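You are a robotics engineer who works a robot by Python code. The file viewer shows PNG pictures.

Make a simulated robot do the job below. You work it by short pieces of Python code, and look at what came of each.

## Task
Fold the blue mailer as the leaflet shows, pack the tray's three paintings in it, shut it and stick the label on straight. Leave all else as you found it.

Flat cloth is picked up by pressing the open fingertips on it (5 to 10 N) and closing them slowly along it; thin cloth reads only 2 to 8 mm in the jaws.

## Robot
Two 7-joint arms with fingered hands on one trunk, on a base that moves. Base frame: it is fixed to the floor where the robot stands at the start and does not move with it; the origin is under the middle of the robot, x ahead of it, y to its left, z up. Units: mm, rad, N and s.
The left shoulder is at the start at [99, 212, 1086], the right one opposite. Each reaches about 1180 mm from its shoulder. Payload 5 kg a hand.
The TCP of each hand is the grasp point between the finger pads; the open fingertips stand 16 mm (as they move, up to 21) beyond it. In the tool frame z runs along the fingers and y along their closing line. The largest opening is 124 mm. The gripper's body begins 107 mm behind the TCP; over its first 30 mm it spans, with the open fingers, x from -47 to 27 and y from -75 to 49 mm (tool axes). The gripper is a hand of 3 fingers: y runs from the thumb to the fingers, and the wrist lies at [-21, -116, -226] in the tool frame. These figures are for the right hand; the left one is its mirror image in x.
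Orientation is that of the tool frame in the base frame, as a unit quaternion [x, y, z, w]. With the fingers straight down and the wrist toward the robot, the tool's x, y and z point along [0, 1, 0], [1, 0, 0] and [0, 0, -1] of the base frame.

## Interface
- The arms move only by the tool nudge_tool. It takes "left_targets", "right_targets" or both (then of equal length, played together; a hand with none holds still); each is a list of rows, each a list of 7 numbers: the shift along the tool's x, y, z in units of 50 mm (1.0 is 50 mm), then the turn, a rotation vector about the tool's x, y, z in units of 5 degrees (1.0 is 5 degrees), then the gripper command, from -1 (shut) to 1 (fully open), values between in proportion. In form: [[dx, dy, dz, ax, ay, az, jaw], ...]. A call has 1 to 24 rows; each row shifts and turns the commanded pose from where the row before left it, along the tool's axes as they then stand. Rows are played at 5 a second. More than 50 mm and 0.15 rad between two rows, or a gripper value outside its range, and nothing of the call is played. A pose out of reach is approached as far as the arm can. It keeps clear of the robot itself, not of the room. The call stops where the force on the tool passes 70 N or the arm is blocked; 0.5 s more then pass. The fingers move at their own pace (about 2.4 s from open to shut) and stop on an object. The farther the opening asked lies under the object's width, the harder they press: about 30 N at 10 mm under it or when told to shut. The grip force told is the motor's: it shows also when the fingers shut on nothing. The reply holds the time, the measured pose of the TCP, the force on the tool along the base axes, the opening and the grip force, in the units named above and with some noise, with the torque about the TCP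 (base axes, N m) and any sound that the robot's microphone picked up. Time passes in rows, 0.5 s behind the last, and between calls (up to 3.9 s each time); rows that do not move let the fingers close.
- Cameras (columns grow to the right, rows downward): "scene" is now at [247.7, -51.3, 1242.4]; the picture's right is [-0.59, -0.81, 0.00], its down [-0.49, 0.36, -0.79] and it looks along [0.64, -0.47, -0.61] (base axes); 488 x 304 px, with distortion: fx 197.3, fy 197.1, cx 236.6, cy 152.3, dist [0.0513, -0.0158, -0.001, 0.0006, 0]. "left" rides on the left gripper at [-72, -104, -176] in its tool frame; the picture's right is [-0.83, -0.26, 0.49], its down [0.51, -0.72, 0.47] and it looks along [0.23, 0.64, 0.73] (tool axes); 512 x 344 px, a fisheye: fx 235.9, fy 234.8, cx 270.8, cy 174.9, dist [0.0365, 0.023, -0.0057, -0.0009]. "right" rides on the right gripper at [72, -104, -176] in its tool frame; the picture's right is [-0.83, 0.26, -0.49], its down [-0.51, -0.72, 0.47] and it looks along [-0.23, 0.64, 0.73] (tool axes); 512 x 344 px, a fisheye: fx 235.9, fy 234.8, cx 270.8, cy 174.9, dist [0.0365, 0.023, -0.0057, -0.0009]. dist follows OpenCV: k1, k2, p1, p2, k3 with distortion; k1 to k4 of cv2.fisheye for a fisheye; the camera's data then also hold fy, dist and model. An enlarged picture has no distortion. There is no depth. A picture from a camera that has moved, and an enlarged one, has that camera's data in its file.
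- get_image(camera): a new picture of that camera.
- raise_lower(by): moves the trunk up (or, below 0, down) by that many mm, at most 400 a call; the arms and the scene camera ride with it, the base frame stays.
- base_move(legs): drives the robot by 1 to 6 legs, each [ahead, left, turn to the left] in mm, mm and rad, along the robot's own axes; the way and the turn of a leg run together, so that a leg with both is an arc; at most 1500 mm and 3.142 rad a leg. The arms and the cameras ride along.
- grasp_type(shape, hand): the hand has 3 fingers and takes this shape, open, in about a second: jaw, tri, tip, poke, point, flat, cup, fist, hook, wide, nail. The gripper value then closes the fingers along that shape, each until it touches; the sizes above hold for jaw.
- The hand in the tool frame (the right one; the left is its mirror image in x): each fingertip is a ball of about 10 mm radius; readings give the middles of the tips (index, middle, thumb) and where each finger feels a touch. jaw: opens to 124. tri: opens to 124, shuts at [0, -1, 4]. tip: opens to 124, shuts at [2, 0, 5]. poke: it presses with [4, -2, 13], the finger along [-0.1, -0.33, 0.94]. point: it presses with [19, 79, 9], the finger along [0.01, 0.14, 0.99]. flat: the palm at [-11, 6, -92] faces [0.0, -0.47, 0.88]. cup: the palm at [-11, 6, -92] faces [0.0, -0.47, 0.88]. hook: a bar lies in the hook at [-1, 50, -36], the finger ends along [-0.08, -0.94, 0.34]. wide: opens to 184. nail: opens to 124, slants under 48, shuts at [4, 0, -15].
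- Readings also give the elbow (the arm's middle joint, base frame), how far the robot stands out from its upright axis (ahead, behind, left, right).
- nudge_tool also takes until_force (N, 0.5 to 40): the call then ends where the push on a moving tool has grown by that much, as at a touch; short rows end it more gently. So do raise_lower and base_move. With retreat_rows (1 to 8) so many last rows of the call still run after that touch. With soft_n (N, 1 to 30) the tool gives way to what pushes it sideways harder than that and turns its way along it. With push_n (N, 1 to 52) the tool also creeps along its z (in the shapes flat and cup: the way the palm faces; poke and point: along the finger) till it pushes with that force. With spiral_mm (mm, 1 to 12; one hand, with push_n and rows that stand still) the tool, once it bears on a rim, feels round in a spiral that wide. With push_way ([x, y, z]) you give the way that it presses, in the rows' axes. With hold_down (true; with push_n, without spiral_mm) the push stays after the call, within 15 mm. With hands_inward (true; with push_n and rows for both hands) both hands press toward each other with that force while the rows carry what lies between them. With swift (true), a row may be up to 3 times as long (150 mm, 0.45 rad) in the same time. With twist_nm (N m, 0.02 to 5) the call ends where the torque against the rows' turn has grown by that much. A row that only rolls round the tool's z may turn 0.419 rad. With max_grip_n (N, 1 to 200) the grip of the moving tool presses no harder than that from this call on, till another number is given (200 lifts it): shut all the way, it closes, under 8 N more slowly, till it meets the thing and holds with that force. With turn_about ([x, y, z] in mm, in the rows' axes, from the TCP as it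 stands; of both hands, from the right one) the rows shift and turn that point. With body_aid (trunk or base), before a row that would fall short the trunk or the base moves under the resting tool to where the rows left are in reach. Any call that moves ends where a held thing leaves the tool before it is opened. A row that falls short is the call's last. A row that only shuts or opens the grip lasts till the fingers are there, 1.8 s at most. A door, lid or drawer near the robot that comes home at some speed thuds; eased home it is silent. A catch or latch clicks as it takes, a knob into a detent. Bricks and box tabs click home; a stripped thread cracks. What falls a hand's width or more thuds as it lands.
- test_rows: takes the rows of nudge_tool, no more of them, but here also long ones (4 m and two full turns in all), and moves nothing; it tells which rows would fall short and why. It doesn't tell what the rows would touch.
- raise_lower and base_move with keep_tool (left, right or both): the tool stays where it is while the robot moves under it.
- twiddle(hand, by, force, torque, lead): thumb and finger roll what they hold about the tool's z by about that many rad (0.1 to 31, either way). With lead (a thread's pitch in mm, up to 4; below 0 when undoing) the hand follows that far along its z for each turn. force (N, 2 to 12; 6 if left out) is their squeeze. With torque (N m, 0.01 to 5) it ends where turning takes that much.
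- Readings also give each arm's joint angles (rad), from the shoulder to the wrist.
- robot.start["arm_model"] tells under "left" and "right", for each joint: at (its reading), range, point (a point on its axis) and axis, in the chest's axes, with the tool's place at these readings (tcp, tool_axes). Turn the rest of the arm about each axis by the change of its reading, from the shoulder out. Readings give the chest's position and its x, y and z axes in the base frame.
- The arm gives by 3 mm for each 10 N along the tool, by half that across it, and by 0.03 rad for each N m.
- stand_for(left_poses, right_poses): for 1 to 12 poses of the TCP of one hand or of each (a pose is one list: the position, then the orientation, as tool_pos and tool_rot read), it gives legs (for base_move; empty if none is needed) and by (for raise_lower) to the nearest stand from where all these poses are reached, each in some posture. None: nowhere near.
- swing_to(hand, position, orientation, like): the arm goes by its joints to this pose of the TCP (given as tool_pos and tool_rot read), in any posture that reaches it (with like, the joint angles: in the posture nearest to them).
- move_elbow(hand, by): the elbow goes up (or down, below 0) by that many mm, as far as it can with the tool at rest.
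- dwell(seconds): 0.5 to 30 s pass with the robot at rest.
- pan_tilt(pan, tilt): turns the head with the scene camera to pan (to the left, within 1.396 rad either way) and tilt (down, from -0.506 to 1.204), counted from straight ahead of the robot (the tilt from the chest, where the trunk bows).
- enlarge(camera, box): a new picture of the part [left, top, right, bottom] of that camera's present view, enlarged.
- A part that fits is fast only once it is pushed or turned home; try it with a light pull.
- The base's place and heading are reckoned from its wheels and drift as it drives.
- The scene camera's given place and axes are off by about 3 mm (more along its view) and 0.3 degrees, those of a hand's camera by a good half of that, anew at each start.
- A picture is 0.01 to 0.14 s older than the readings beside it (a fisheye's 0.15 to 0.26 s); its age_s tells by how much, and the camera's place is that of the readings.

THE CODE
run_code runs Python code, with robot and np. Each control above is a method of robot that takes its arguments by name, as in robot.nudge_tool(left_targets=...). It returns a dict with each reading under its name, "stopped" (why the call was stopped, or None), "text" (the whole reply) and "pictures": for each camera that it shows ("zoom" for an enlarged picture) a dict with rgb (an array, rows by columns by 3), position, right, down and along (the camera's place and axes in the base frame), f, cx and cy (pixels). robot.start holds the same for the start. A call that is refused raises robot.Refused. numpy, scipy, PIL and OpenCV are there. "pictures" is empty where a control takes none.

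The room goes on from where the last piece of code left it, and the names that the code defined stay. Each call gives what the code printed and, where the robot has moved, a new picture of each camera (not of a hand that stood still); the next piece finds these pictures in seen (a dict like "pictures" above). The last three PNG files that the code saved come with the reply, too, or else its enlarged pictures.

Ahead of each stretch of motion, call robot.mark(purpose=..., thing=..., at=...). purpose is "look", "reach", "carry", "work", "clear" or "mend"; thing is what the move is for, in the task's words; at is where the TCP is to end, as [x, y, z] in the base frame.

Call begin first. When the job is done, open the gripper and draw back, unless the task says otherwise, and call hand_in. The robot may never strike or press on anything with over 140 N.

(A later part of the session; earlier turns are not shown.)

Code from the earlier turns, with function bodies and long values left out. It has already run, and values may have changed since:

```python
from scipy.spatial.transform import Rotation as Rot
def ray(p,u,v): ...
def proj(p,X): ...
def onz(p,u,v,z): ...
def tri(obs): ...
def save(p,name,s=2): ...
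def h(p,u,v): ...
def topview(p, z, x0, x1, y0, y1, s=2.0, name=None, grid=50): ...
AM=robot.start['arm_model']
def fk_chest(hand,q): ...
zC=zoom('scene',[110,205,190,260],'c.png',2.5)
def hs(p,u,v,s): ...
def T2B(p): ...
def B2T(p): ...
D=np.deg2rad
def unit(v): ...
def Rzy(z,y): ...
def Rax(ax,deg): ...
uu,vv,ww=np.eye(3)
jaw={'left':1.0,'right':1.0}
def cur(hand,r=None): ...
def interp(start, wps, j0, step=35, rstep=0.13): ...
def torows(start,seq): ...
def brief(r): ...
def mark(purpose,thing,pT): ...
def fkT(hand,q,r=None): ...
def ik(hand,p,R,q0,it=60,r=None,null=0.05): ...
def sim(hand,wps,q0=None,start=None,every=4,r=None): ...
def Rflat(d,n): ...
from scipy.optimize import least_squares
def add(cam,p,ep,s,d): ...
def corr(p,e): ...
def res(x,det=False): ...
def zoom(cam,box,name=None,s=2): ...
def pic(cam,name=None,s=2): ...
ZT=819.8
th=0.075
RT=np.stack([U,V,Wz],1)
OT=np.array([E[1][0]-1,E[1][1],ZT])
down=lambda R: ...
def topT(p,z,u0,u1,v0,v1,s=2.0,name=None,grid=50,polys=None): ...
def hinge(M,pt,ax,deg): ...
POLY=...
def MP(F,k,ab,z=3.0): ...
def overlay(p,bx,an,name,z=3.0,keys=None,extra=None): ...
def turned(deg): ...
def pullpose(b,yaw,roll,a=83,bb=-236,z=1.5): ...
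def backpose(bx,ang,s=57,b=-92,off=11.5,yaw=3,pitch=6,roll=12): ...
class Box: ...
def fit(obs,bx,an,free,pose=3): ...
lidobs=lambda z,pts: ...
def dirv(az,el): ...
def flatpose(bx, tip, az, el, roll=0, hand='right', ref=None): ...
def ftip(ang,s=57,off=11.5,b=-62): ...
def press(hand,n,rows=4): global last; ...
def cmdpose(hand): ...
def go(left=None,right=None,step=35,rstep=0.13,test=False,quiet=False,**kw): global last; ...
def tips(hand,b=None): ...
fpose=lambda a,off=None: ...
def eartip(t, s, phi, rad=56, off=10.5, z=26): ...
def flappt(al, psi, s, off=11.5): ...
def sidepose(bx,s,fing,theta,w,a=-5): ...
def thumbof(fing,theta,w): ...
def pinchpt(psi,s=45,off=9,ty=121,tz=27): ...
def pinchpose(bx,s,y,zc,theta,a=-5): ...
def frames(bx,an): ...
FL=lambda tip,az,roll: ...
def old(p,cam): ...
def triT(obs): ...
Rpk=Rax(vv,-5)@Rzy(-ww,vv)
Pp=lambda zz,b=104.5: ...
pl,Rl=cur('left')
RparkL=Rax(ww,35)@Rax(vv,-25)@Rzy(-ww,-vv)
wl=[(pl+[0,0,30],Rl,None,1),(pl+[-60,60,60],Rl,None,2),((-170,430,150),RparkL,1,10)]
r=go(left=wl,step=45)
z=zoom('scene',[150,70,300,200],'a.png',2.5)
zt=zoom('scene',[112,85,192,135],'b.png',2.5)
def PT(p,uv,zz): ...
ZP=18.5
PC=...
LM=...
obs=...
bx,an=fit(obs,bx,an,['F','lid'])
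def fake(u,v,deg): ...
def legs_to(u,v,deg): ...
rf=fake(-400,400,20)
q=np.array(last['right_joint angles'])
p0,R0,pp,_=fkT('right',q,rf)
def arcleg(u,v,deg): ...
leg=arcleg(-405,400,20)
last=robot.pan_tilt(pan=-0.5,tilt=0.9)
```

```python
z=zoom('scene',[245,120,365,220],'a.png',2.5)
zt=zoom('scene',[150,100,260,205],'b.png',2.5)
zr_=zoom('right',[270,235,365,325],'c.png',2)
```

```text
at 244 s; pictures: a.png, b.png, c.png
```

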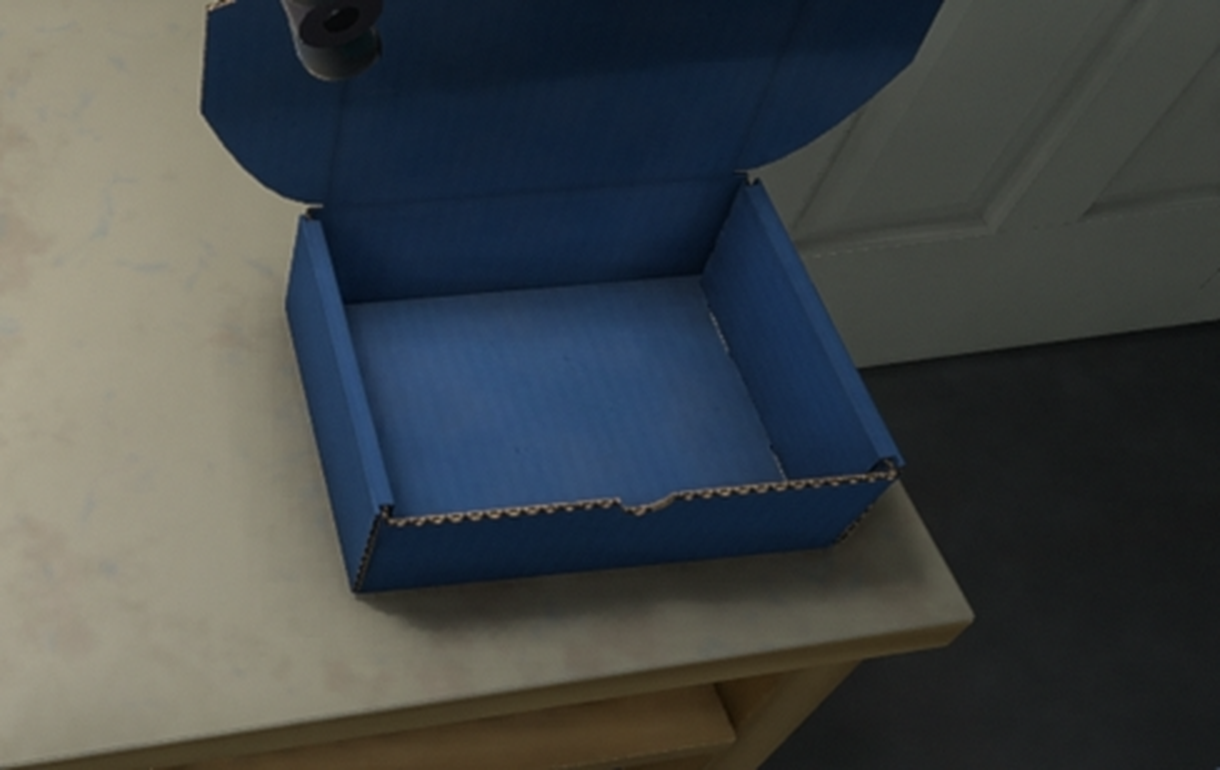

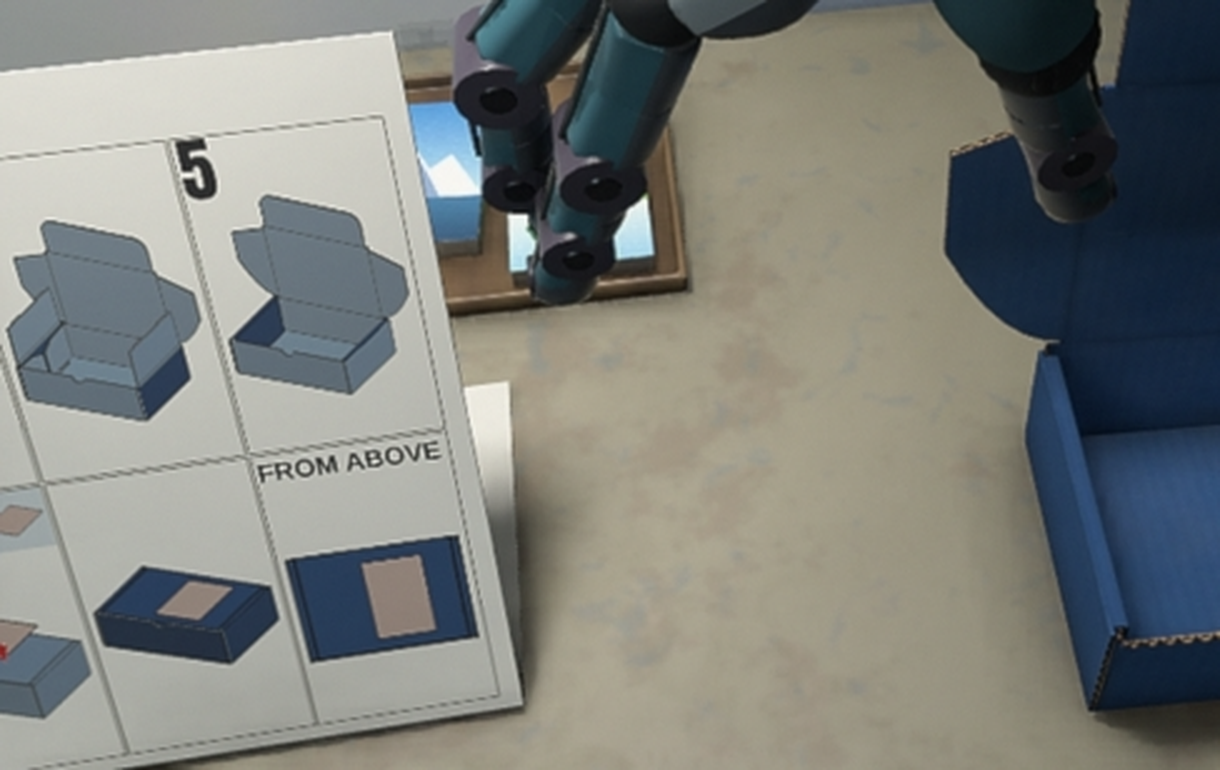

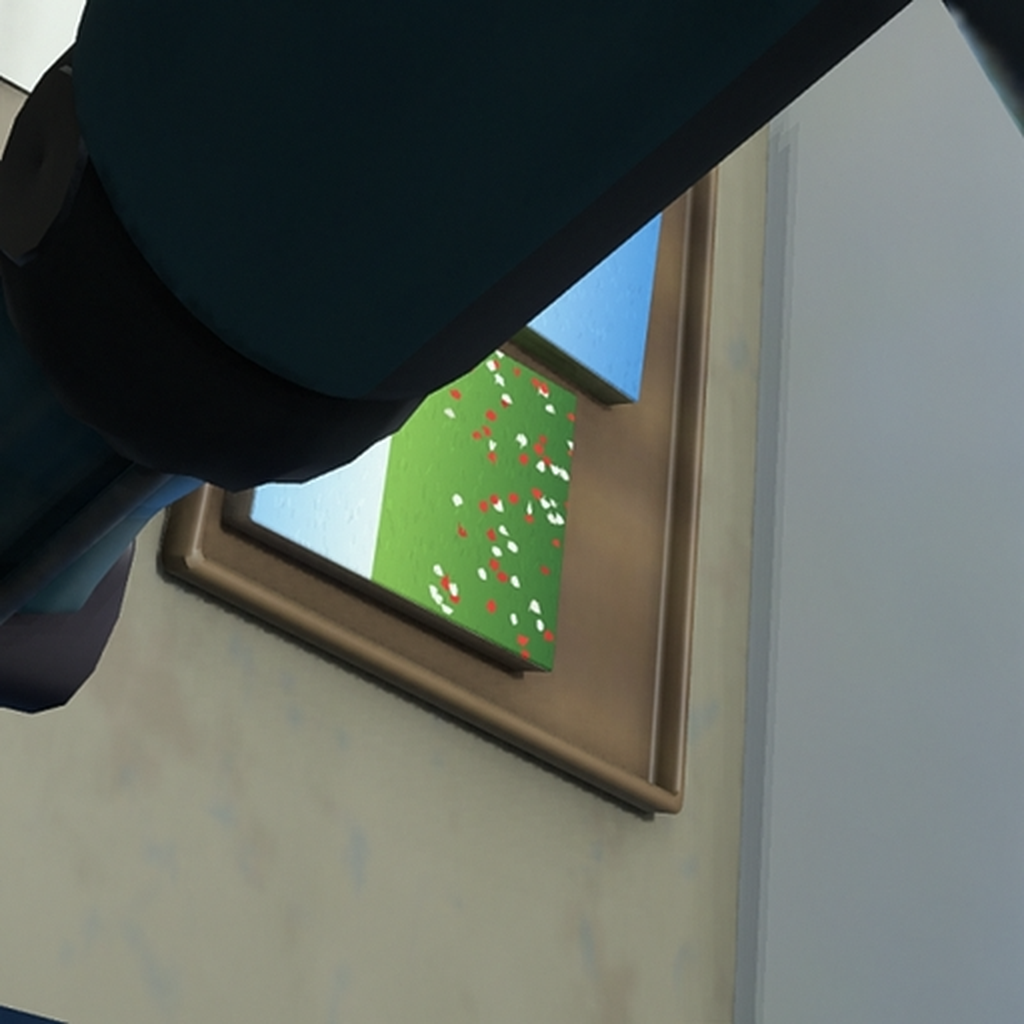

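```python
def rereg(pairs):
    # pairs: (measured now in T, known T); shifts the table frame
    global OT,RT,th
    A=np.array([p[0][:2] for p in pairs]); Bk=np.array([p[1][:2] for p in pairs])
    a=A-A.mean(0); b=Bk-Bk.mean(0); ang=np.arctan2((b[:,0]*a[:,1]-b[:,1]*a[:,0]).sum(),(a*b).sum())
    R2=Rax(ww,np.degrees(ang)); t=np.r_[A.mean(0),0]-R2@np.r_[Bk.mean(0),0]
    print('shift',np.round(t,1),'deg %.2f'%np.degrees(ang),'res',np.round(A-((R2[:2,:2]@Bk.T).T+t[:2]),1).tolist())
    OT=OT+RT@t; RT=RT@R2; th=th+ang
Fb=frames(bx,an)
bl=MP(Fb,'F',(-146.6,105.5),1.5); br=MP(Fb,'F',(-146.6,-105.5),1.5)
pairs=[(PT(z,(974,617),0),LM['corner']),(PT(zt,(509,382),1.5),LM['standFar']),(PT(zt,(655,256),ZP),(351.9,434.8)),(PT(zt,(512,272),ZP),(351.9,514.6)),(PT(zt,(481,238),ZP),(380.1,531.8)),(PT(z,(386,522),bl[2]),bl),(PT(z,(895,473),br[2]),br)]
rereg(pairs)
for nm,uv in (('gNR',(253,519)),('gFR',(553,669)),('gFL',(577,395)),('bFR',(638,400))): print(nm,PT(zr_,uv,ZP))
print(triT([(zt,(655,256)),(zr_,(253,519))]), 'leaflet top',PT(zt,(392,32),266))
def segd(a,b,X):
    d=b-a; t=np.clip(((X-a)@d)/(d@d),0,1); return np.linalg.norm(a+t[:,None]*d-X,axis=1).min()
def obst():
    F=frames(bx,an); L_=[]
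    for k in ('lid','tuck','fL','fR'):
        P_=np.array([MP(F,k,ab) for ab in POLY[k]])
        for i in range(len(P_)): L_+=list(np.linspace(P_[i],P_[(i+1)%len(P_)],8))
    Lf=list(np.linspace((97,520,0),(244,520,266),12))+list(np.linspace((244,520,266),(244,1000,266),20))+list(np.linspace((244,520,266),(288,523,0),8))
    return np.array(L_),np.array(Lf)
def clear(hand,q,r=None):
    p,R,pp,_=fkT(hand,q,r); out=[]
    for X in obst():
        out.append(min(segd(pp[3],pp[5],X)-75,segd(pp[1],pp[3],X)-65,segd(pp[5],p+R@np.array([-10*(1 if hand=='right' else -1),-15,-120]),X)-55))
    return np.round(out),np.round(pp[3])
def ik_elbow(hand,p,R,q0,ez):
    q=np.array(q0,float); rg=np.array(AM[hand]['range'])
    def f(q):
        pp,RR,pts_,_=fkT(hand,q); return np.r_[(pp-p),300*Rot.from_matrix(R@RR.T).as_rotvec(),0.05*(pts_[3][2]-ez)]
    so=least_squares(f,np.clip(q,rg[:,0]+1e-3,rg[:,1]-1e-3),bounds=(rg[:,0],rg[:,1])); return so.x,np.linalg.norm(so.fun[:6])
for tgt in ((461,680,20),(435,575,20),(404,480,20),(126,150,22)):
    for ez in (350,450,520):
        q,e=ik_elbow('right',np.array(tgt,float),Rpk,last['right_joint angles'],ez); print(tgt,ez,np.round(q,2),round(e,1),clear('right',q))
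```

```text
shift [-0.3  2.1  0. ] deg -0.49 res [[0.8, 0.2], [-0.7, -0.9], [-0.5, 0.3], [-0.4, -0.2], [0.6, -0.6], [0.0, 0.4], [0.1, 0.9]]
gNR [355.916 434.903  18.5  ]
gFR [475.254 436.48   18.5  ]
gFL [474.217 515.553  18.5  ]
bFR [501.778 524.897  18.5  ]
(array([358.5, 435.8,  13.1]), array([1.4, 1.4])) leaflet top [243.315 518.417 266.   ]
(461, 680, 20) 350 [ 1.74  0.39 -1.61  0.99  1.87 -0.8  -0.84] 0.0 (array([-5., 67.]), array([188., 232., 350.]))
(461, 680, 20) 450 [ 2.01  0.3  -2.23  0.99  2.6  -0.57 -1.12] 0.0 (array([90., 72.]), array([198., 273., 450.]))
(461, 680, 20) 520 [ 2.06  0.25 -2.39  0.99  2.86 -0.54 -1.26] 0.2 (array([115.,  72.]), array([196., 292., 473.]))
(435, 575, 20) 350 [ 1.71  0.63 -1.58  1.27  1.79 -0.78 -0.79] 0.0 (array([-32., 113.]), array([176., 116., 350.]))
(435, 575, 20) 450 [ 2.    0.56 -2.11  1.27  2.3  -0.54 -0.99] 0.0 (array([ 40., 115.]), array([195., 148., 450.]))
(435, 575, 20) 520 [ 2.16  0.44 -2.44  1.27  2.86 -0.44 -1.34] 0.0 (array([ 84., 112.]), array([198., 195., 511.]))
(404, 480, 20) 350 [ 1.66  0.83 -1.53  1.47  1.76 -0.79 -0.8 ] 0.0 (array([-42.,  93.]), array([144.,  22., 350.]))
(404, 480, 20) 450 [ 2.    0.78 -2.08  1.47  2.16 -0.54 -0.96] 0.0 (array([14., 93.]), array([169.,  50., 450.]))
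(404, 480, 20) 520 [ 2.2   0.65 -2.44  1.47  2.7  -0.4  -1.31] 0.0 (array([43., 93.]), array([181.,  98., 520.]))
(126, 150, 22) 350 [-0.48  1.25  0.52  2.17  1.69 -0.91 -1.06] 0.0 (array([ 15., 333.]), array([-205., -240.,  350.]))
(126, 150, 22) 450 [-1.15  1.41  1.04  2.17  1.84 -0.67 -1.12] 0.0 (array([ 15., 333.]), array([-160., -243.,  441.]))
(126, 150, 22) 520 [-1.15  1.41  1.04  2.17  1.84 -0.67 -1.12] 0.0 (array([ 15., 333.]), array([-160., -243.,  441.]))
at 244 s; pictures: none, as the robot has not moved
```

```python
via=np.array([400,500,250.])
q0=np.array(last['right_joint angles'])
qv,e=ik_elbow('right',via,Rpk,q0,600); print(np.round(qv,2),e)
for t in np.linspace(0,1,9):
    q=q0+(qv-q0)*t; p,R,pp,_=fkT('right',q); f=p+R@np.array([0,91,-20]); print(np.round(p),np.round(R[:,2],2),clear('right',q),round(np.linalg.norm(obst()[1]-f,axis=1).min()),round(np.linalg.norm(obst()[1]-(p+R@np.array([72,-104,-176])),axis=1).min()))
```

```text
[ 2.43  0.76 -2.22  1.58  2.33 -0.71 -0.84] 4.773757181706692e-13
[ 64. 385. 327.] [ 0.11 -0.02 -0.99] (array([112., 242.]), array([ 53., -79., 286.])) 202 426
[ 70. 433. 324.] [ 0.02  0.02 -1.  ] (array([ 82., 208.]), array([ 83., -55., 308.])) 203 386
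[ 79. 477. 318.] [-0.06  0.04 -1.  ] (array([ 64., 175.]), array([110., -32., 336.])) 202 343
[ 95. 516. 306.] [-0.13  0.04 -0.99] (array([ 62., 143.]), array([131., -11., 371.])) 187 299
[122. 546. 289.] [-0.17  0.04 -0.98] (array([ 76., 109.]), array([148.,   7., 410.])) 157 255
[164. 565. 269.] [-0.17  0.04 -0.98] (array([105.,  72.]), array([158.,  22., 454.])) 108 215
[225. 567. 251.] [-0.13  0.04 -0.99] (array([125.,  47.]), array([161.,  34., 501.])) 40 183
[305. 547. 241.] [-0.05  0.03 -1.  ] (array([148.,  68.]), array([157.,  41., 550.])) 51 175
[400. 500. 250.] [ 0.09  0.   -1.  ] (array([179., 136.]), array([145.,  45., 600.])) 154 209
at 244 s; pictures: none, as the robot has not moved
```

```python
mark('reach','paintings',(400,500,250))
last=robot.move_elbow(hand='right',by=300); brief(last); print(clear('right',last['right_joint angles']))
wr=[((250,410,320),Rpk,1),((360,450,280),Rpk,1),((420,540,210),Rpk,1)]
t=robot.test_rows(right_targets=torows(cmdpose('right'),interp(cmdpose('right'),wr,1,45)))['text']; print(t)
if t.startswith('every'):
    r=go(right=wr,step=45); print(clear('right',last['right_joint angles']))
```

```text
t=249.3 stopped=None
 l p=[-29.8 786.3 152.7] z=[ 0.2   0.26 -0.95] y=[ 0.7  -0.71 -0.04] F=[ 0.1 -0.6 -0.8] w=110.1 g=0.0 q=[ 0.61  1.22 -0.33  2.51  1.08 -1.14 -0.23]
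 r p=[ 63.1 384.6 327.7] z=[ 0.11 -0.02 -0.99] y=[ 0.01  1.   -0.02] F=[-0.5 -0.1  0.9] w=117.5 g=0.1 q=[ 2.92  1.27 -2.29  2.51  1.82 -0.85 -0.11]
(array([221., 242.]), array([ -17., -162.,  580.]))
every row is in reach
right fingertips at the last pose, as now bent (base frame): [[975.0, -2.0, 1025.0], [999.0, -1.0, 1026.0], [992.0, -144.0, 1028.0]]
t=252.5 stopped=None
 l p=[-29.3 786.1 153.4] z=[ 0.2   0.26 -0.94] y=[ 0.7  -0.71 -0.05] F=[ 0.5 -0.4  0.1] w=110.1 g=0.1 q=[ 0.61  1.21 -0.33  2.5   1.07 -1.14 -0.24]
 r p=[419.6 539.7 212.3] z=[ 0.09  0.   -1.  ] y=[0. 1. 0.] F=[-0.5  0.7  0.2] w=117.5 g=0.1 q=[ 2.18  0.72 -1.96  1.47  2.12 -0.77 -0.75]
  | right joints allow a turn about the tool's z of: [0.524, -2.443]
(array([136., 131.]), array([169.,  70., 529.]))
at 253 s; pictures: scene, right
```

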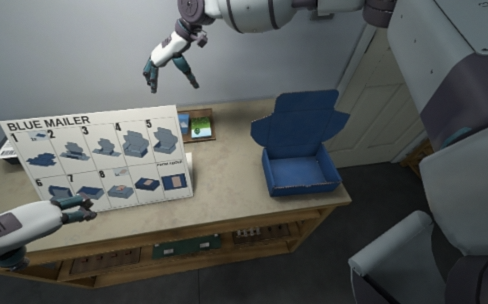

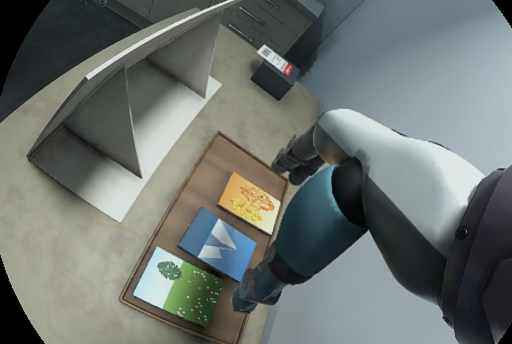

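```python
zp=zoom('right',[115,160,295,340],'a.png',2)
zd=zoom('right',[235,30,315,110],'b.png',2)
```

```text
at 256 s; pictures: a.png, b.png
```

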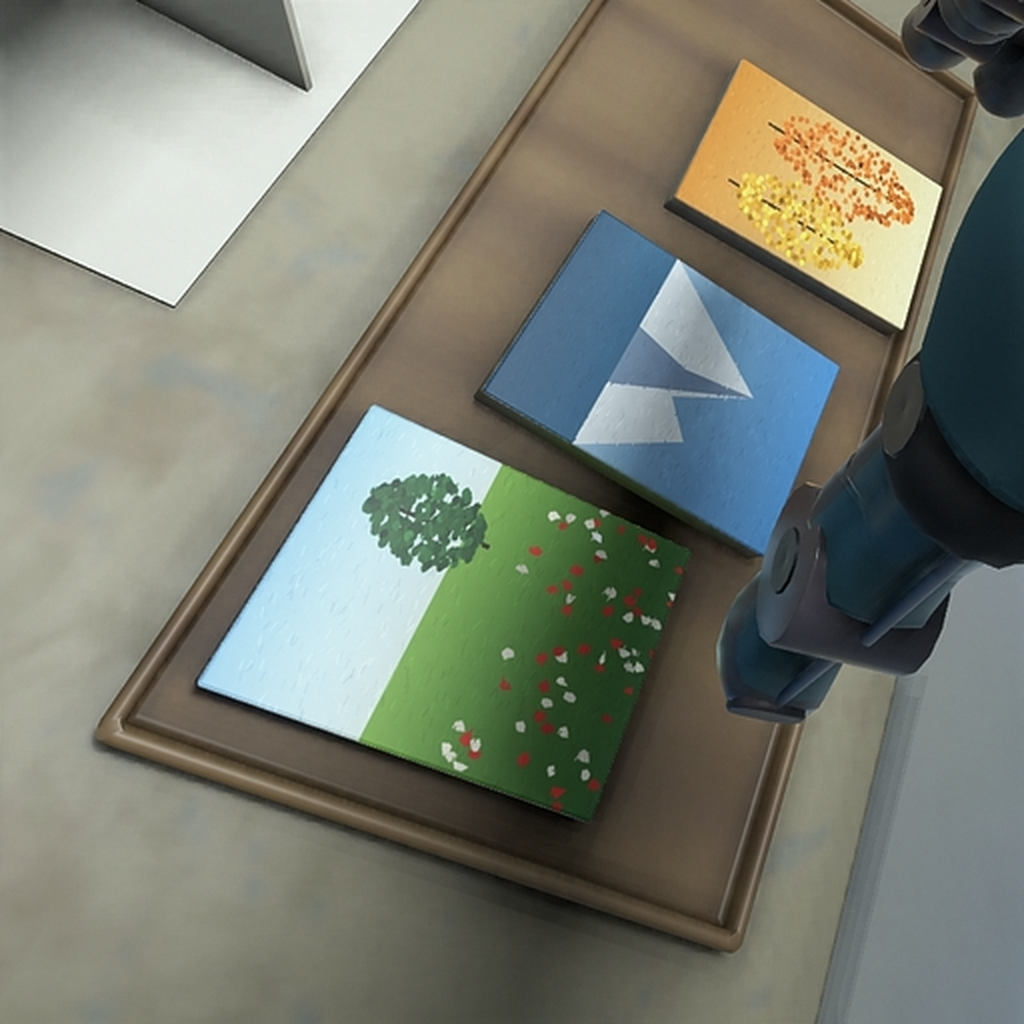

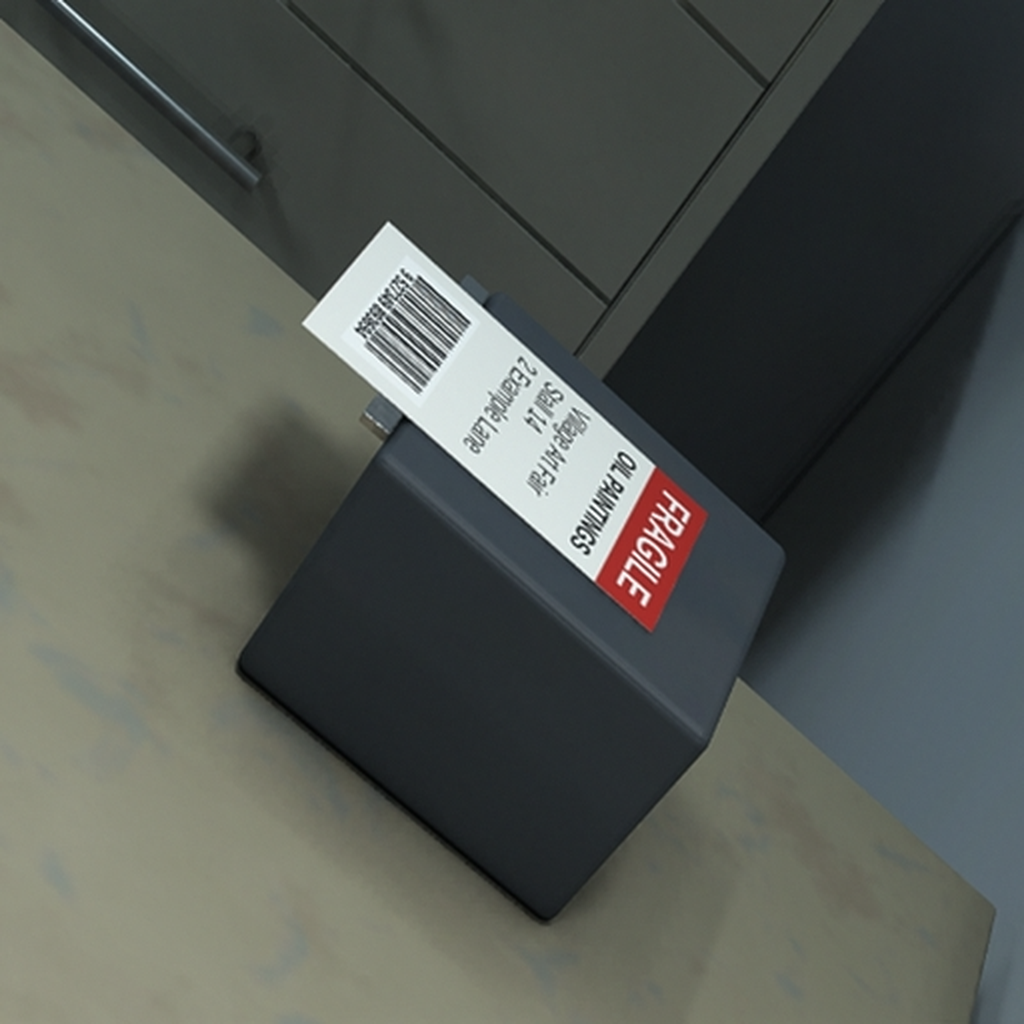

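```python
PC2={'green':[(374,405),(197,682),(590,822),(690,551)],'blue':[(603,211),(482,392),(761,554),(839,368)],'orange':[(745,60),(674,197),(901,329),(941,186)]}
for zz in (16,18.5):
    for k,v in PC2.items():
        X=np.array([PT(zp,uv,zz)[:2] for uv in v]); print(zz,k,np.round(X,1).tolist(),np.round(X.mean(0),1),np.round([np.linalg.norm(X[i]-X[(i+1)%4]) for i in range(4)],1))
print('stand',PT(zp,(174,305),1.5))
print(triT([(zr_,(253,519)),(zp,(197,682))]),triT([(zr_,(553,669)),(zp,(590,822))]),triT([(zr_,(577,395)),(zp,(690,551))]),triT([(zr_,(638,400)),(zp,(761,554))]))
X=PT(zp,(674,197),17); print([(zz,np.round(PT(zp,(665,208),zz)[:2]-X[:2],1)) for zz in (3,5,7)])
zCo=dict(old(zC,'scene'),s=2.5)
LBL=[triT([(zCo,a),(zd,b)]) for a,b in (((347,521),(388,222)),((603,536),(303,323)),((768,283),(651,632)),((541,272),(709,512)))]
for l in LBL: print(l)
print('box NR bottom',triT([(zCo,(748,657)),(zd,(238,668))]),'box NR top',triT([(zCo,(724,470)),(zd,(378,456))]),'bar R',triT([(zCo,(683,478)),(zd,(362,412))]))
```

```text
16 green [[354.9, 515.6], [354.9, 435.6], [476.3, 435.9], [475.1, 516.3]] [415.3 475.8] [ 80.  121.4  80.3 120.2]
16 blue [[388.9, 613.4], [382.8, 533.5], [502.1, 525.6], [508.8, 604.8]] [445.6 569.3] [ 80.2 119.5  79.5 120.1]
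16 orange [[412.6, 714.9], [411.8, 634.7], [532.3, 635.8], [531.3, 716.5]] [472.  675.4] [ 80.2 120.4  80.7 118.7]
18.5 green [[354.8, 515.0], [354.7, 435.6], [475.3, 435.9], [474.1, 515.7]] [414.7 475.6] [ 79.5 120.6  79.8 119.3]
18.5 blue [[388.6, 612.2], [382.5, 532.8], [500.9, 525.0], [507.6, 603.7]] [444.9 568.4] [ 79.6 118.7  79.  119.3]
18.5 orange [[412.1, 713.0], [411.3, 633.3], [530.9, 634.4], [530.0, 714.5]] [471.1 673.8] [ 79.7 119.6  80.1 117.9]
stand [287.604 520.342   1.5  ]
(array([354.9, 435.1,  19.5]), array([0.5, 0.5])) (array([475. , 436.1,  18.9]), array([0.3, 0.3])) (array([474.1, 515.6,  18.6]), array([0.1, 0.1])) (array([500.5, 524.5,  19.6]), array([0.2, 0.2]))
[(3, array([1.6, 0.9])), (5, array([ 1.2, -0.1])), (7, array([ 0.8, -1.2]))]
(array([ 296.3, 1141.9,   73.3]), array([0.4, 0.4]))
(array([ 295.9, 1064.5,   73.7]), array([0.9, 0.9]))
(array([ 410.4, 1065.1,   73.6]), array([0.7, 0.7]))
(array([ 410.7, 1142.6,   73.5]), array([0.6, 0.6]))
box NR bottom (array([ 329.8, 1044.7,   -1.2]), array([0.7, 0.7])) box NR top (array([ 328.6, 1043.5,   70.8]), array([1.3, 1.3])) bar R (array([ 319.9, 1051.6,   73.5]), array([0.3, 0.3]))
at 256 s; pictures: none, as the robot has not moved
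```

```python
Rpk=Rax(vv,-4)@Rzy(-ww,vv)
J=lambda w:w/62-1
def ok(hand,w,step=45):
    s=cmdpose(hand); rows=torows(s,interp(s,w,jaw[hand],step))
    if len(rows)>24: rows=torows(s,interp(s,w,jaw[hand],step*3,0.4))
    t=robot.test_rows(**{hand+'_targets':rows})['text']
    if not t.startswith('every'): print(t)
    return t.startswith('every')
Ro=Rax(ww,0.5)@Rpk
w1=[((450,640,130),Ro,J(104)),((461,680.5,60),Ro,J(100)),((461,680.5,40),Ro,J(100),2)]
assert ok('right',w1+[((461,680.5,18),Ro)])
mark('reach','paintings',(461,680,22))
r=go(right=w1,step=45); print(clear('right',last['right_joint angles']),tips('right'))
zp=zoom('right',[170,130,350,340],'a.png',2)
```

```text
t=259.9 stopped=None
 l p=[-28.6 786.7 153.9] z=[ 0.2   0.26 -0.95] y=[ 0.7  -0.71 -0.04] F=[-0.9  0.5 -0.5] w=110.1 g=0.0 q=[ 0.62  1.22 -0.33  2.51  1.08 -1.14 -0.23]
 r p=[460.1 681.   37.2] z=[ 0.07 -0.   -1.  ] y=[-0.01  1.   -0.  ] F=[-1.1 -0.3 -0.2] w=98.5 g=0.1 q=[ 1.88  0.36 -1.88  0.98  2.17 -0.72 -0.93]
  | right joints allow a turn about the tool's z of: [0.349, -0.698]
(array([46., 77.]), array([197., 245., 405.])) [[451.9 740.   32.2]
 [475.7 741.1  33.4]
 [460.1 619.6  34.1]]
at 260 s; pictures: scene, right, a.png
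```

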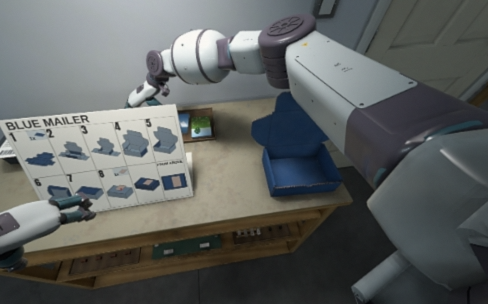

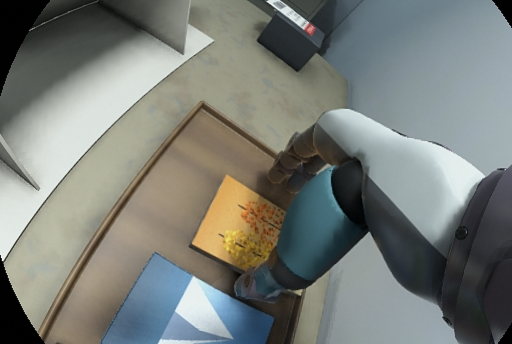

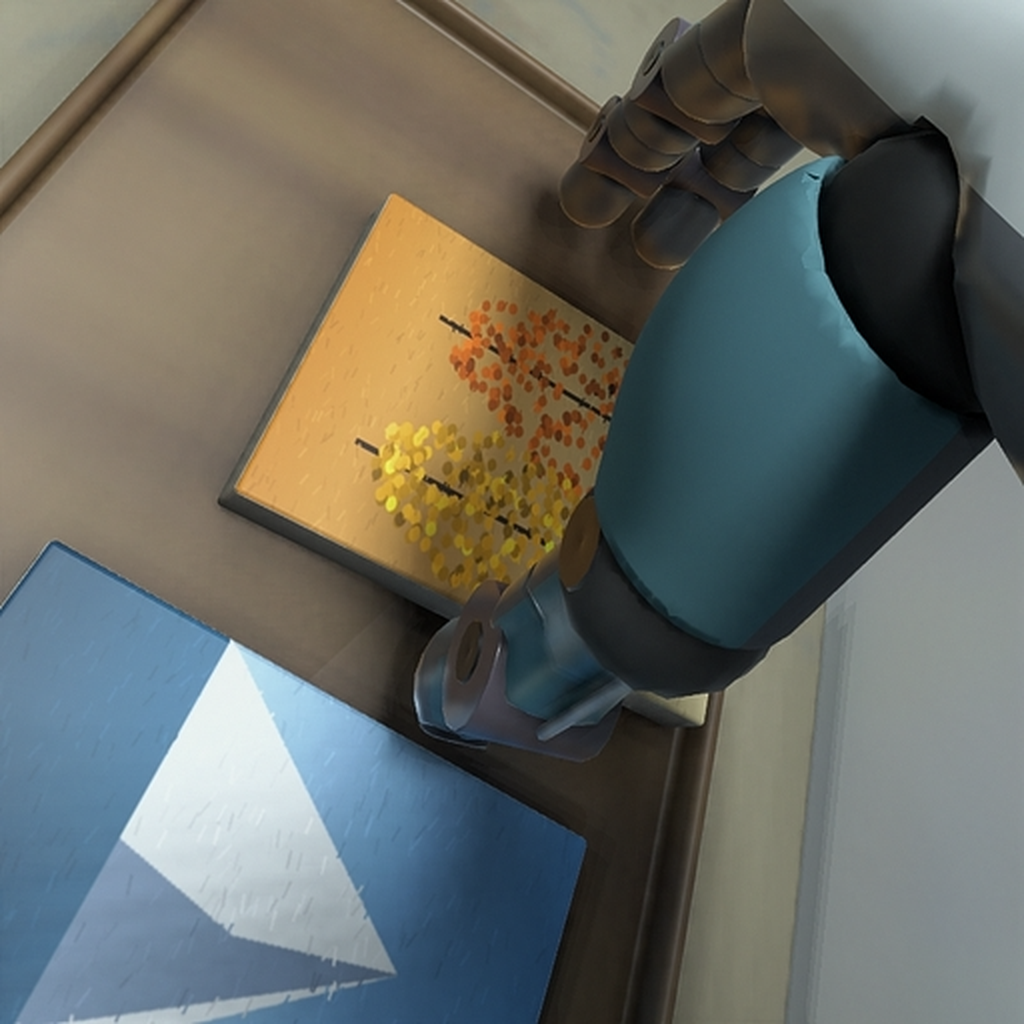

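```python
print(PT(zp,(392,194),17.5),PT(zp,(235,495),17.5),PT(zp,(53,541),17.5),PT(zp,(586,843),17.5))
r=go(right=[((461,681,15),Ro,None,4)],until_force=3); print(tips('right'))
p,R=cur('right'); zg=p[2]+0.8
if 17<p[2]<26:
    r=go(right=[((461,679,zg),Ro,J(88),1),((461,676,zg),Ro,J(66),2),((461,676,zg),Ro,J(66),3)],max_grip_n=14); print(tips('right'))
```

```text
[410.272 712.888  17.5  ] [411.447 632.056  17.5  ] [387.272 611.412  17.5  ] [508.494 602.885  17.5  ]
t=261.5 stopped=stopped in row 4 (right hand): the force on the tool changed by as much as was asked; the commanded pose now lies on the row's line, as far along as the tool got
 l p=[-28.6 786.6 153.8] z=[ 0.2   0.26 -0.95] y=[ 0.7  -0.71 -0.04] F=[0.8 0.5 0.1] w=110.1 g=0.0 q=[ 0.61  1.22 -0.33  2.51  1.08 -1.14 -0.23]
 r p=[462.6 681.2  20.2] z=[ 0.07 -0.   -1.  ] y=[-0.01  1.   -0.  ] F=[-0.  -0.7  0. ] w=98.4 g=0.1 q=[ 1.85  0.35 -1.87  0.95  2.17 -0.71 -0.96]
  | right_touch: [[13.5, 64.7, 14.5], -, -]
  | right joints allow a turn about the tool's z of: [0.349, -0.524]
  | stopped in row 4 (right hand): the force on the tool changed by as much as was asked; the commanded pose now lies on the row's line, as far along as the tool got
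[[454.4 740.1  15.3]
 [478.2 741.3  16.5]
 [462.6 619.8  17. ]]
t=263.1 stopped=None
 l p=[-28.6 786.5 153.9] z=[ 0.2   0.26 -0.95] y=[ 0.7  -0.71 -0.04] F=[ 0.6 -0.1 -0.5] w=110.1 g=0.0 q=[ 0.61  1.22 -0.33  2.51  1.08 -1.14 -0.23]
 r p=[462.4 675.5  22. ] z=[ 0.07  0.   -1.  ] y=[-0.02  1.    0.  ] F=[1.4 0.8 0.2] w=69.1 g=13.1 q=[ 1.85  0.36 -1.86  0.96  2.17 -0.72 -0.96]
  | left_mean force: [-0.11, 0.12, -0.21]
  | right_mean force: [0.03, 0.14, 0.2]
  | right_touch: [[9.1, 38.2, 6.4], [-16.6, 35.4, 4.8], [-0.6, -36.5, 3.4]]
  | right joints allow a turn about the tool's z of: [0.349, -0.524]
[[454.1 718.9  16.5]
 [477.7 719.6  17.9]
 [463.6 630.5  18.6]]
at 263 s; pictures: scene, right
```

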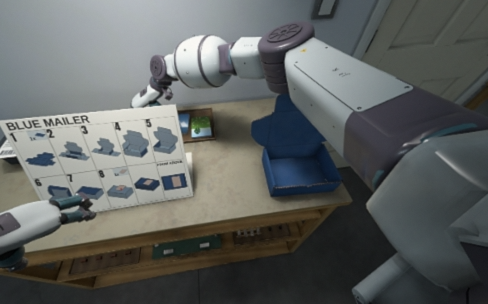

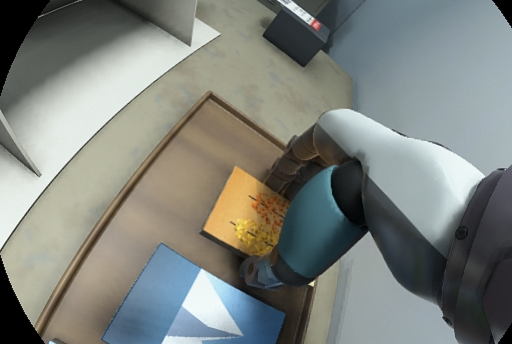

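```python
zp=zoom('right',[190,140,320,300],'a.png',2)
print(last['right_fingertips'])
p,R=cur('right')
print([(proj(zp,[T2B(p+R@np.array(t))])[0]*2).round() for t in last['right_fingertips']])
```

```text
[[8.0, 43.5, 5.1], [-15.7, 43.9, 5.3], [-0.3, -45.0, 3.3]]
[array([619., 269.]), array([725., 330.]), array([510., 768.])]
at 263 s; pictures: a.png
```

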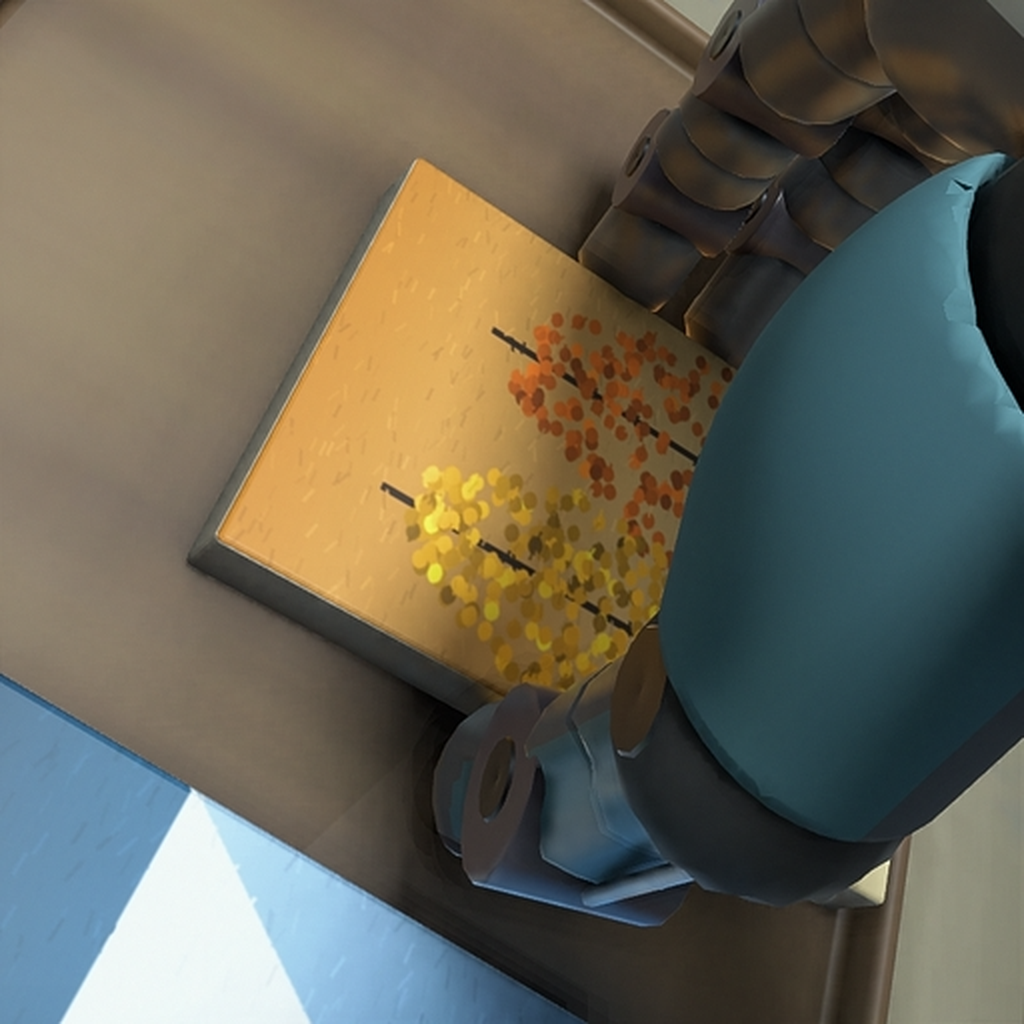

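```python
Rb=bx.R@Rpk
def route(z0=112): return [((400,470,170),Rpk),((310,412,175),Rpk),((190,405,165),Rpk),((122,350,150),Rb),(bx.P((0,100,130)),Rb),(bx.P((0,0,z0)),Rb)]
wc=[((461,676,zg+8),Ro,None,1),((459,672,60),Ro,None,2),((445,600,125),Rpk)]+route()
assert ok('right',wc)
mark('carry','paintings',bx.P((0,0,20)))
r=go(right=wc[:5],step=40); print(clear('right',last['right_joint angles']))
```

```text
t=266.6 stopped=None
 l p=[-28.7 786.2 154.1] z=[ 0.2   0.26 -0.94] y=[ 0.7  -0.71 -0.05] F=[-0.5 -1.1  0.5] w=110.1 g=0.1 q=[ 0.62  1.22 -0.33  2.51  1.08 -1.14 -0.23]
 r p=[307.7 411.1 174.5] z=[ 0.07 -0.   -1.  ] y=[ 0.  1. -0.] F=[ 0.7 -0.4 -0.6] w=68.2 g=6.2 q=[ 2.26  1.06 -2.05  1.88  1.95 -0.72 -0.64]
  | right_touch: [[7.5, 36.5, 5.2], [-16.2, 35.6, 5.1], [-0.1, -37.7, 3.6]]
  | right joints allow a turn about the tool's z of: [2.967, -2.793]
(array([72., 86.]), array([ 98., -72., 515.]))
at 267 s; pictures: scene, right
```

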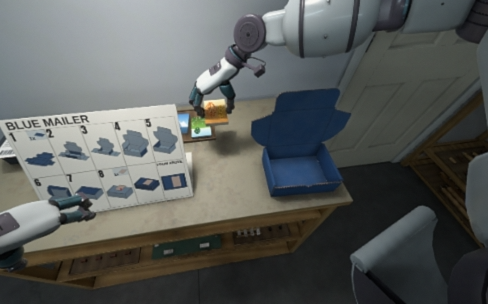

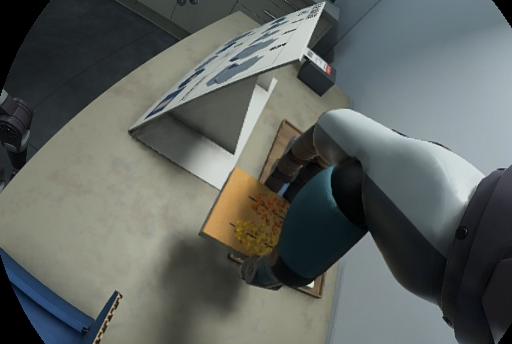

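```python
import inspect
import dis
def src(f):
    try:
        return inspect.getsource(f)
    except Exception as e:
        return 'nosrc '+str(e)
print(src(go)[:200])
p=pic('scene','s.png',2)
p2=pic('right','r.png',2)
print(cur('right'), cur('left'), jaw)
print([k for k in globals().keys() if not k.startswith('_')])
```

```text
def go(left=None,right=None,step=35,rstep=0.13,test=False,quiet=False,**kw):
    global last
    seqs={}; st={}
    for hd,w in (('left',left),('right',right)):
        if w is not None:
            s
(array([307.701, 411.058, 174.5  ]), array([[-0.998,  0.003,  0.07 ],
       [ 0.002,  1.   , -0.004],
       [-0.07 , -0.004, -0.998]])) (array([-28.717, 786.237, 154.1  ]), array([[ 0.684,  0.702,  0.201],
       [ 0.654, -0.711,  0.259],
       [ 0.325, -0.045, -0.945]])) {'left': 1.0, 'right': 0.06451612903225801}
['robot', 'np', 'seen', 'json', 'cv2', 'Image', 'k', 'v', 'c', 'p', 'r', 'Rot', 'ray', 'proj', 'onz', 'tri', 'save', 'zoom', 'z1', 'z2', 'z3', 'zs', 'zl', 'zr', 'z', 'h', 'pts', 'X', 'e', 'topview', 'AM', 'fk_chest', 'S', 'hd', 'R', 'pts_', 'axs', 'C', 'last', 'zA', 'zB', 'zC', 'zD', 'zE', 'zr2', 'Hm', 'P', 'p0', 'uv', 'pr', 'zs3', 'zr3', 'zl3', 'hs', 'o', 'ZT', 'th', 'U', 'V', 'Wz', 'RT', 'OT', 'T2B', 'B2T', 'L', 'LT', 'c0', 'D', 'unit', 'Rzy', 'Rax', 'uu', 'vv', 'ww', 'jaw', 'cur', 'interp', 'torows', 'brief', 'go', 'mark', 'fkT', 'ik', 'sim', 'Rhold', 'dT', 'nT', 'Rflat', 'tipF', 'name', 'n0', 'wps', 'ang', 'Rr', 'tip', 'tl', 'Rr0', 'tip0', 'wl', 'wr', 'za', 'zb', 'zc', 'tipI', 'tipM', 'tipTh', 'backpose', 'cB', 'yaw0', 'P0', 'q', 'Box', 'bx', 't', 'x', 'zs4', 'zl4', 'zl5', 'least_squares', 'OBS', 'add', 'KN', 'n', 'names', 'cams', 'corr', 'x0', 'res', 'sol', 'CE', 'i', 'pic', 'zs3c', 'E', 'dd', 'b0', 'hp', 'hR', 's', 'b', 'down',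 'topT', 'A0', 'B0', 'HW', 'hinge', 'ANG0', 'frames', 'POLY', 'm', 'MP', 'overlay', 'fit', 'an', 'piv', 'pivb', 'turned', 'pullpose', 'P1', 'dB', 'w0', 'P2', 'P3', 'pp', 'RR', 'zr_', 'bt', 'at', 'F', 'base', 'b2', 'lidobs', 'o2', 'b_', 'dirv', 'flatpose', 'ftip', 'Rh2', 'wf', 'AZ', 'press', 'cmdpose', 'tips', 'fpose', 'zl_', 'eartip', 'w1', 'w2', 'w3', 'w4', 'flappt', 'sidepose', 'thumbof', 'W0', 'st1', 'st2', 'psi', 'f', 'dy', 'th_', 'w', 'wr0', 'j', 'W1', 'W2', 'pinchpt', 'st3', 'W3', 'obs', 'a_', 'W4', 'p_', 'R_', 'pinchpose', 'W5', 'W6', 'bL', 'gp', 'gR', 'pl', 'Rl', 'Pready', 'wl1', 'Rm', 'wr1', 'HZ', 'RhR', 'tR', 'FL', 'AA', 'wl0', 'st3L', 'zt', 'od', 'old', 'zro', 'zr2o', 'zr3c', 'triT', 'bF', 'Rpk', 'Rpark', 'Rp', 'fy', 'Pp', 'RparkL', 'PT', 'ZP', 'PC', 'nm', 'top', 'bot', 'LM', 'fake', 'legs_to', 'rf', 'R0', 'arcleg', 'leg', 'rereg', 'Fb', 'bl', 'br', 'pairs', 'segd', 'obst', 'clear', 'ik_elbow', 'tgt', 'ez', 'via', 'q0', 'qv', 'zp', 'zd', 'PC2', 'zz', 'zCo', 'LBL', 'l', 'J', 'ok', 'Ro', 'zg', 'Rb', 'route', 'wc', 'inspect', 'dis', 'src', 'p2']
at 267 s; pictures: s.png, r.png
```

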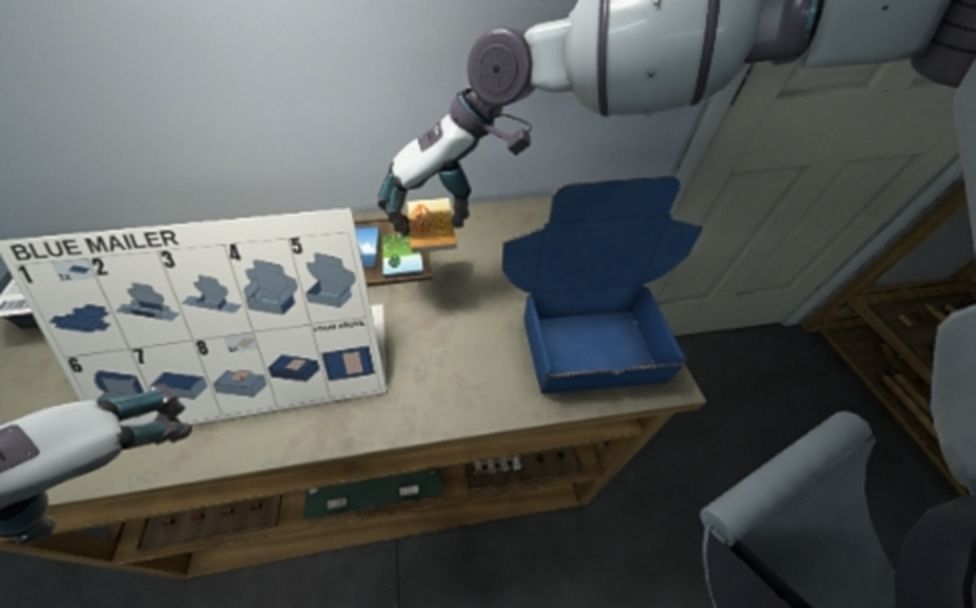

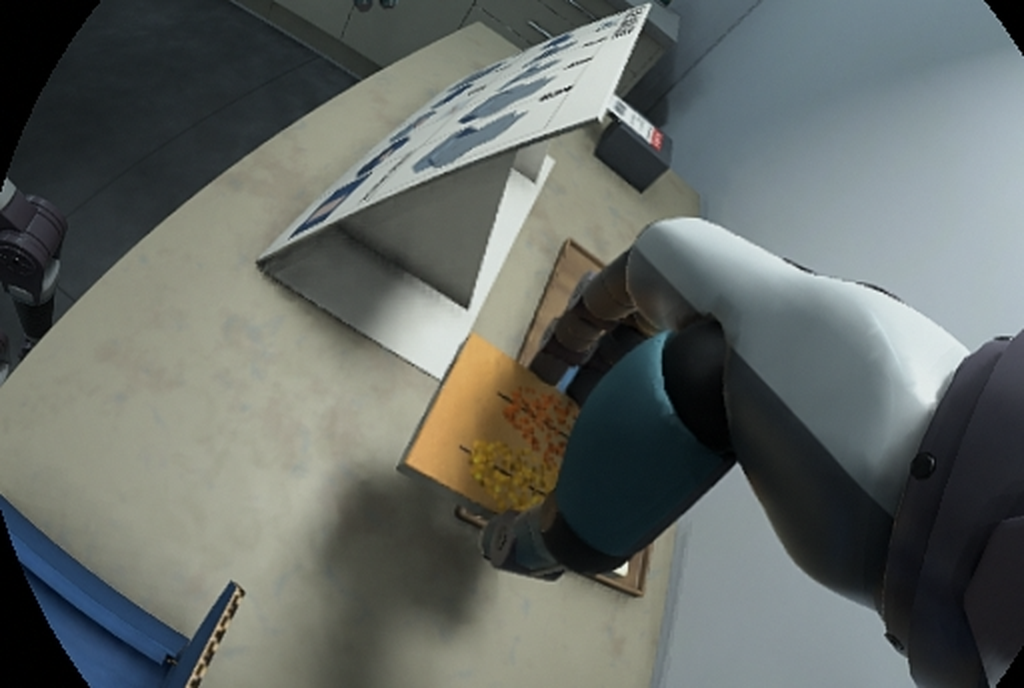

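```python
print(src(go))
zp=zoom('scene',(180,75,260,135),'z1.png',2)
zq=zoom('scene',(240,80,370,210),'z2.png',2)
overlay(zq,bx,an,'z2.png')
print(zp['rgb'].shape,zq['rgb'].shape, an)
print(ok('right',wc[5:]))
sim('right',wc[5:]+[(bx.P((0,0,20)),Rb)],every=2)
```

```text
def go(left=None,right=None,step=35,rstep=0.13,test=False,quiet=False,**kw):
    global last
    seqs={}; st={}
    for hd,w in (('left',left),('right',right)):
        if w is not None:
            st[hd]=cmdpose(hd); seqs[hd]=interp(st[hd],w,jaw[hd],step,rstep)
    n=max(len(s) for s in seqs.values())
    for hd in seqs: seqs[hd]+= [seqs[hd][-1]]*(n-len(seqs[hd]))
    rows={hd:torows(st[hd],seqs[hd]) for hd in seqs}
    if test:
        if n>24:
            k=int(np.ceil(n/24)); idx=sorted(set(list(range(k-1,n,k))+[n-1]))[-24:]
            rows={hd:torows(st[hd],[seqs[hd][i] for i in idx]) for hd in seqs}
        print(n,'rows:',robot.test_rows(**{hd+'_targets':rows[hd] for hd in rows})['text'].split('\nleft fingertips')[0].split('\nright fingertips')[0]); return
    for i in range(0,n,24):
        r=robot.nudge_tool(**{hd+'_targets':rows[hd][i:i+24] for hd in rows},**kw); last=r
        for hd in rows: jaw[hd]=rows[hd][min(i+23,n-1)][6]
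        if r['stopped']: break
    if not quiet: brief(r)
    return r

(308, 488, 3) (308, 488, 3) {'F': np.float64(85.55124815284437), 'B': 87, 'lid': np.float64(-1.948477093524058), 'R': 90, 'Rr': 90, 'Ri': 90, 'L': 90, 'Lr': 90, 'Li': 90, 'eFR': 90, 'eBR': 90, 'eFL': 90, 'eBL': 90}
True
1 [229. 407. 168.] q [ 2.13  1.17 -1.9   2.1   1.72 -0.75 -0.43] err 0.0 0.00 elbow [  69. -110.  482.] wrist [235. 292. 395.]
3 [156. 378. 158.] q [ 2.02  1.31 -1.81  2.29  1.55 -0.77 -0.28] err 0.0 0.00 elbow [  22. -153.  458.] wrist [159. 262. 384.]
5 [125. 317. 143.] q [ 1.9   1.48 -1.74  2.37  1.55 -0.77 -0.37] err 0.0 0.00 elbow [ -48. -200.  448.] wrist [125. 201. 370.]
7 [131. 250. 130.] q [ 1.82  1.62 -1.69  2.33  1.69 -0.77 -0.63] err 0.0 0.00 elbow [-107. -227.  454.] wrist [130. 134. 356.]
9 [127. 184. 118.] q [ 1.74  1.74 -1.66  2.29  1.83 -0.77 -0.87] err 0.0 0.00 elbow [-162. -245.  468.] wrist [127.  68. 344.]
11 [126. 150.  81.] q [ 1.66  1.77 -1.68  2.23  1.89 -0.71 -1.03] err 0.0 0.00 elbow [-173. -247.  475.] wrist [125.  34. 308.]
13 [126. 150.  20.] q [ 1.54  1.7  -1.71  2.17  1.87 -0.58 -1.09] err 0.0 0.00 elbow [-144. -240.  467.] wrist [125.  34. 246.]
at 267 s; pictures: scene, z1.png, z2.png
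```

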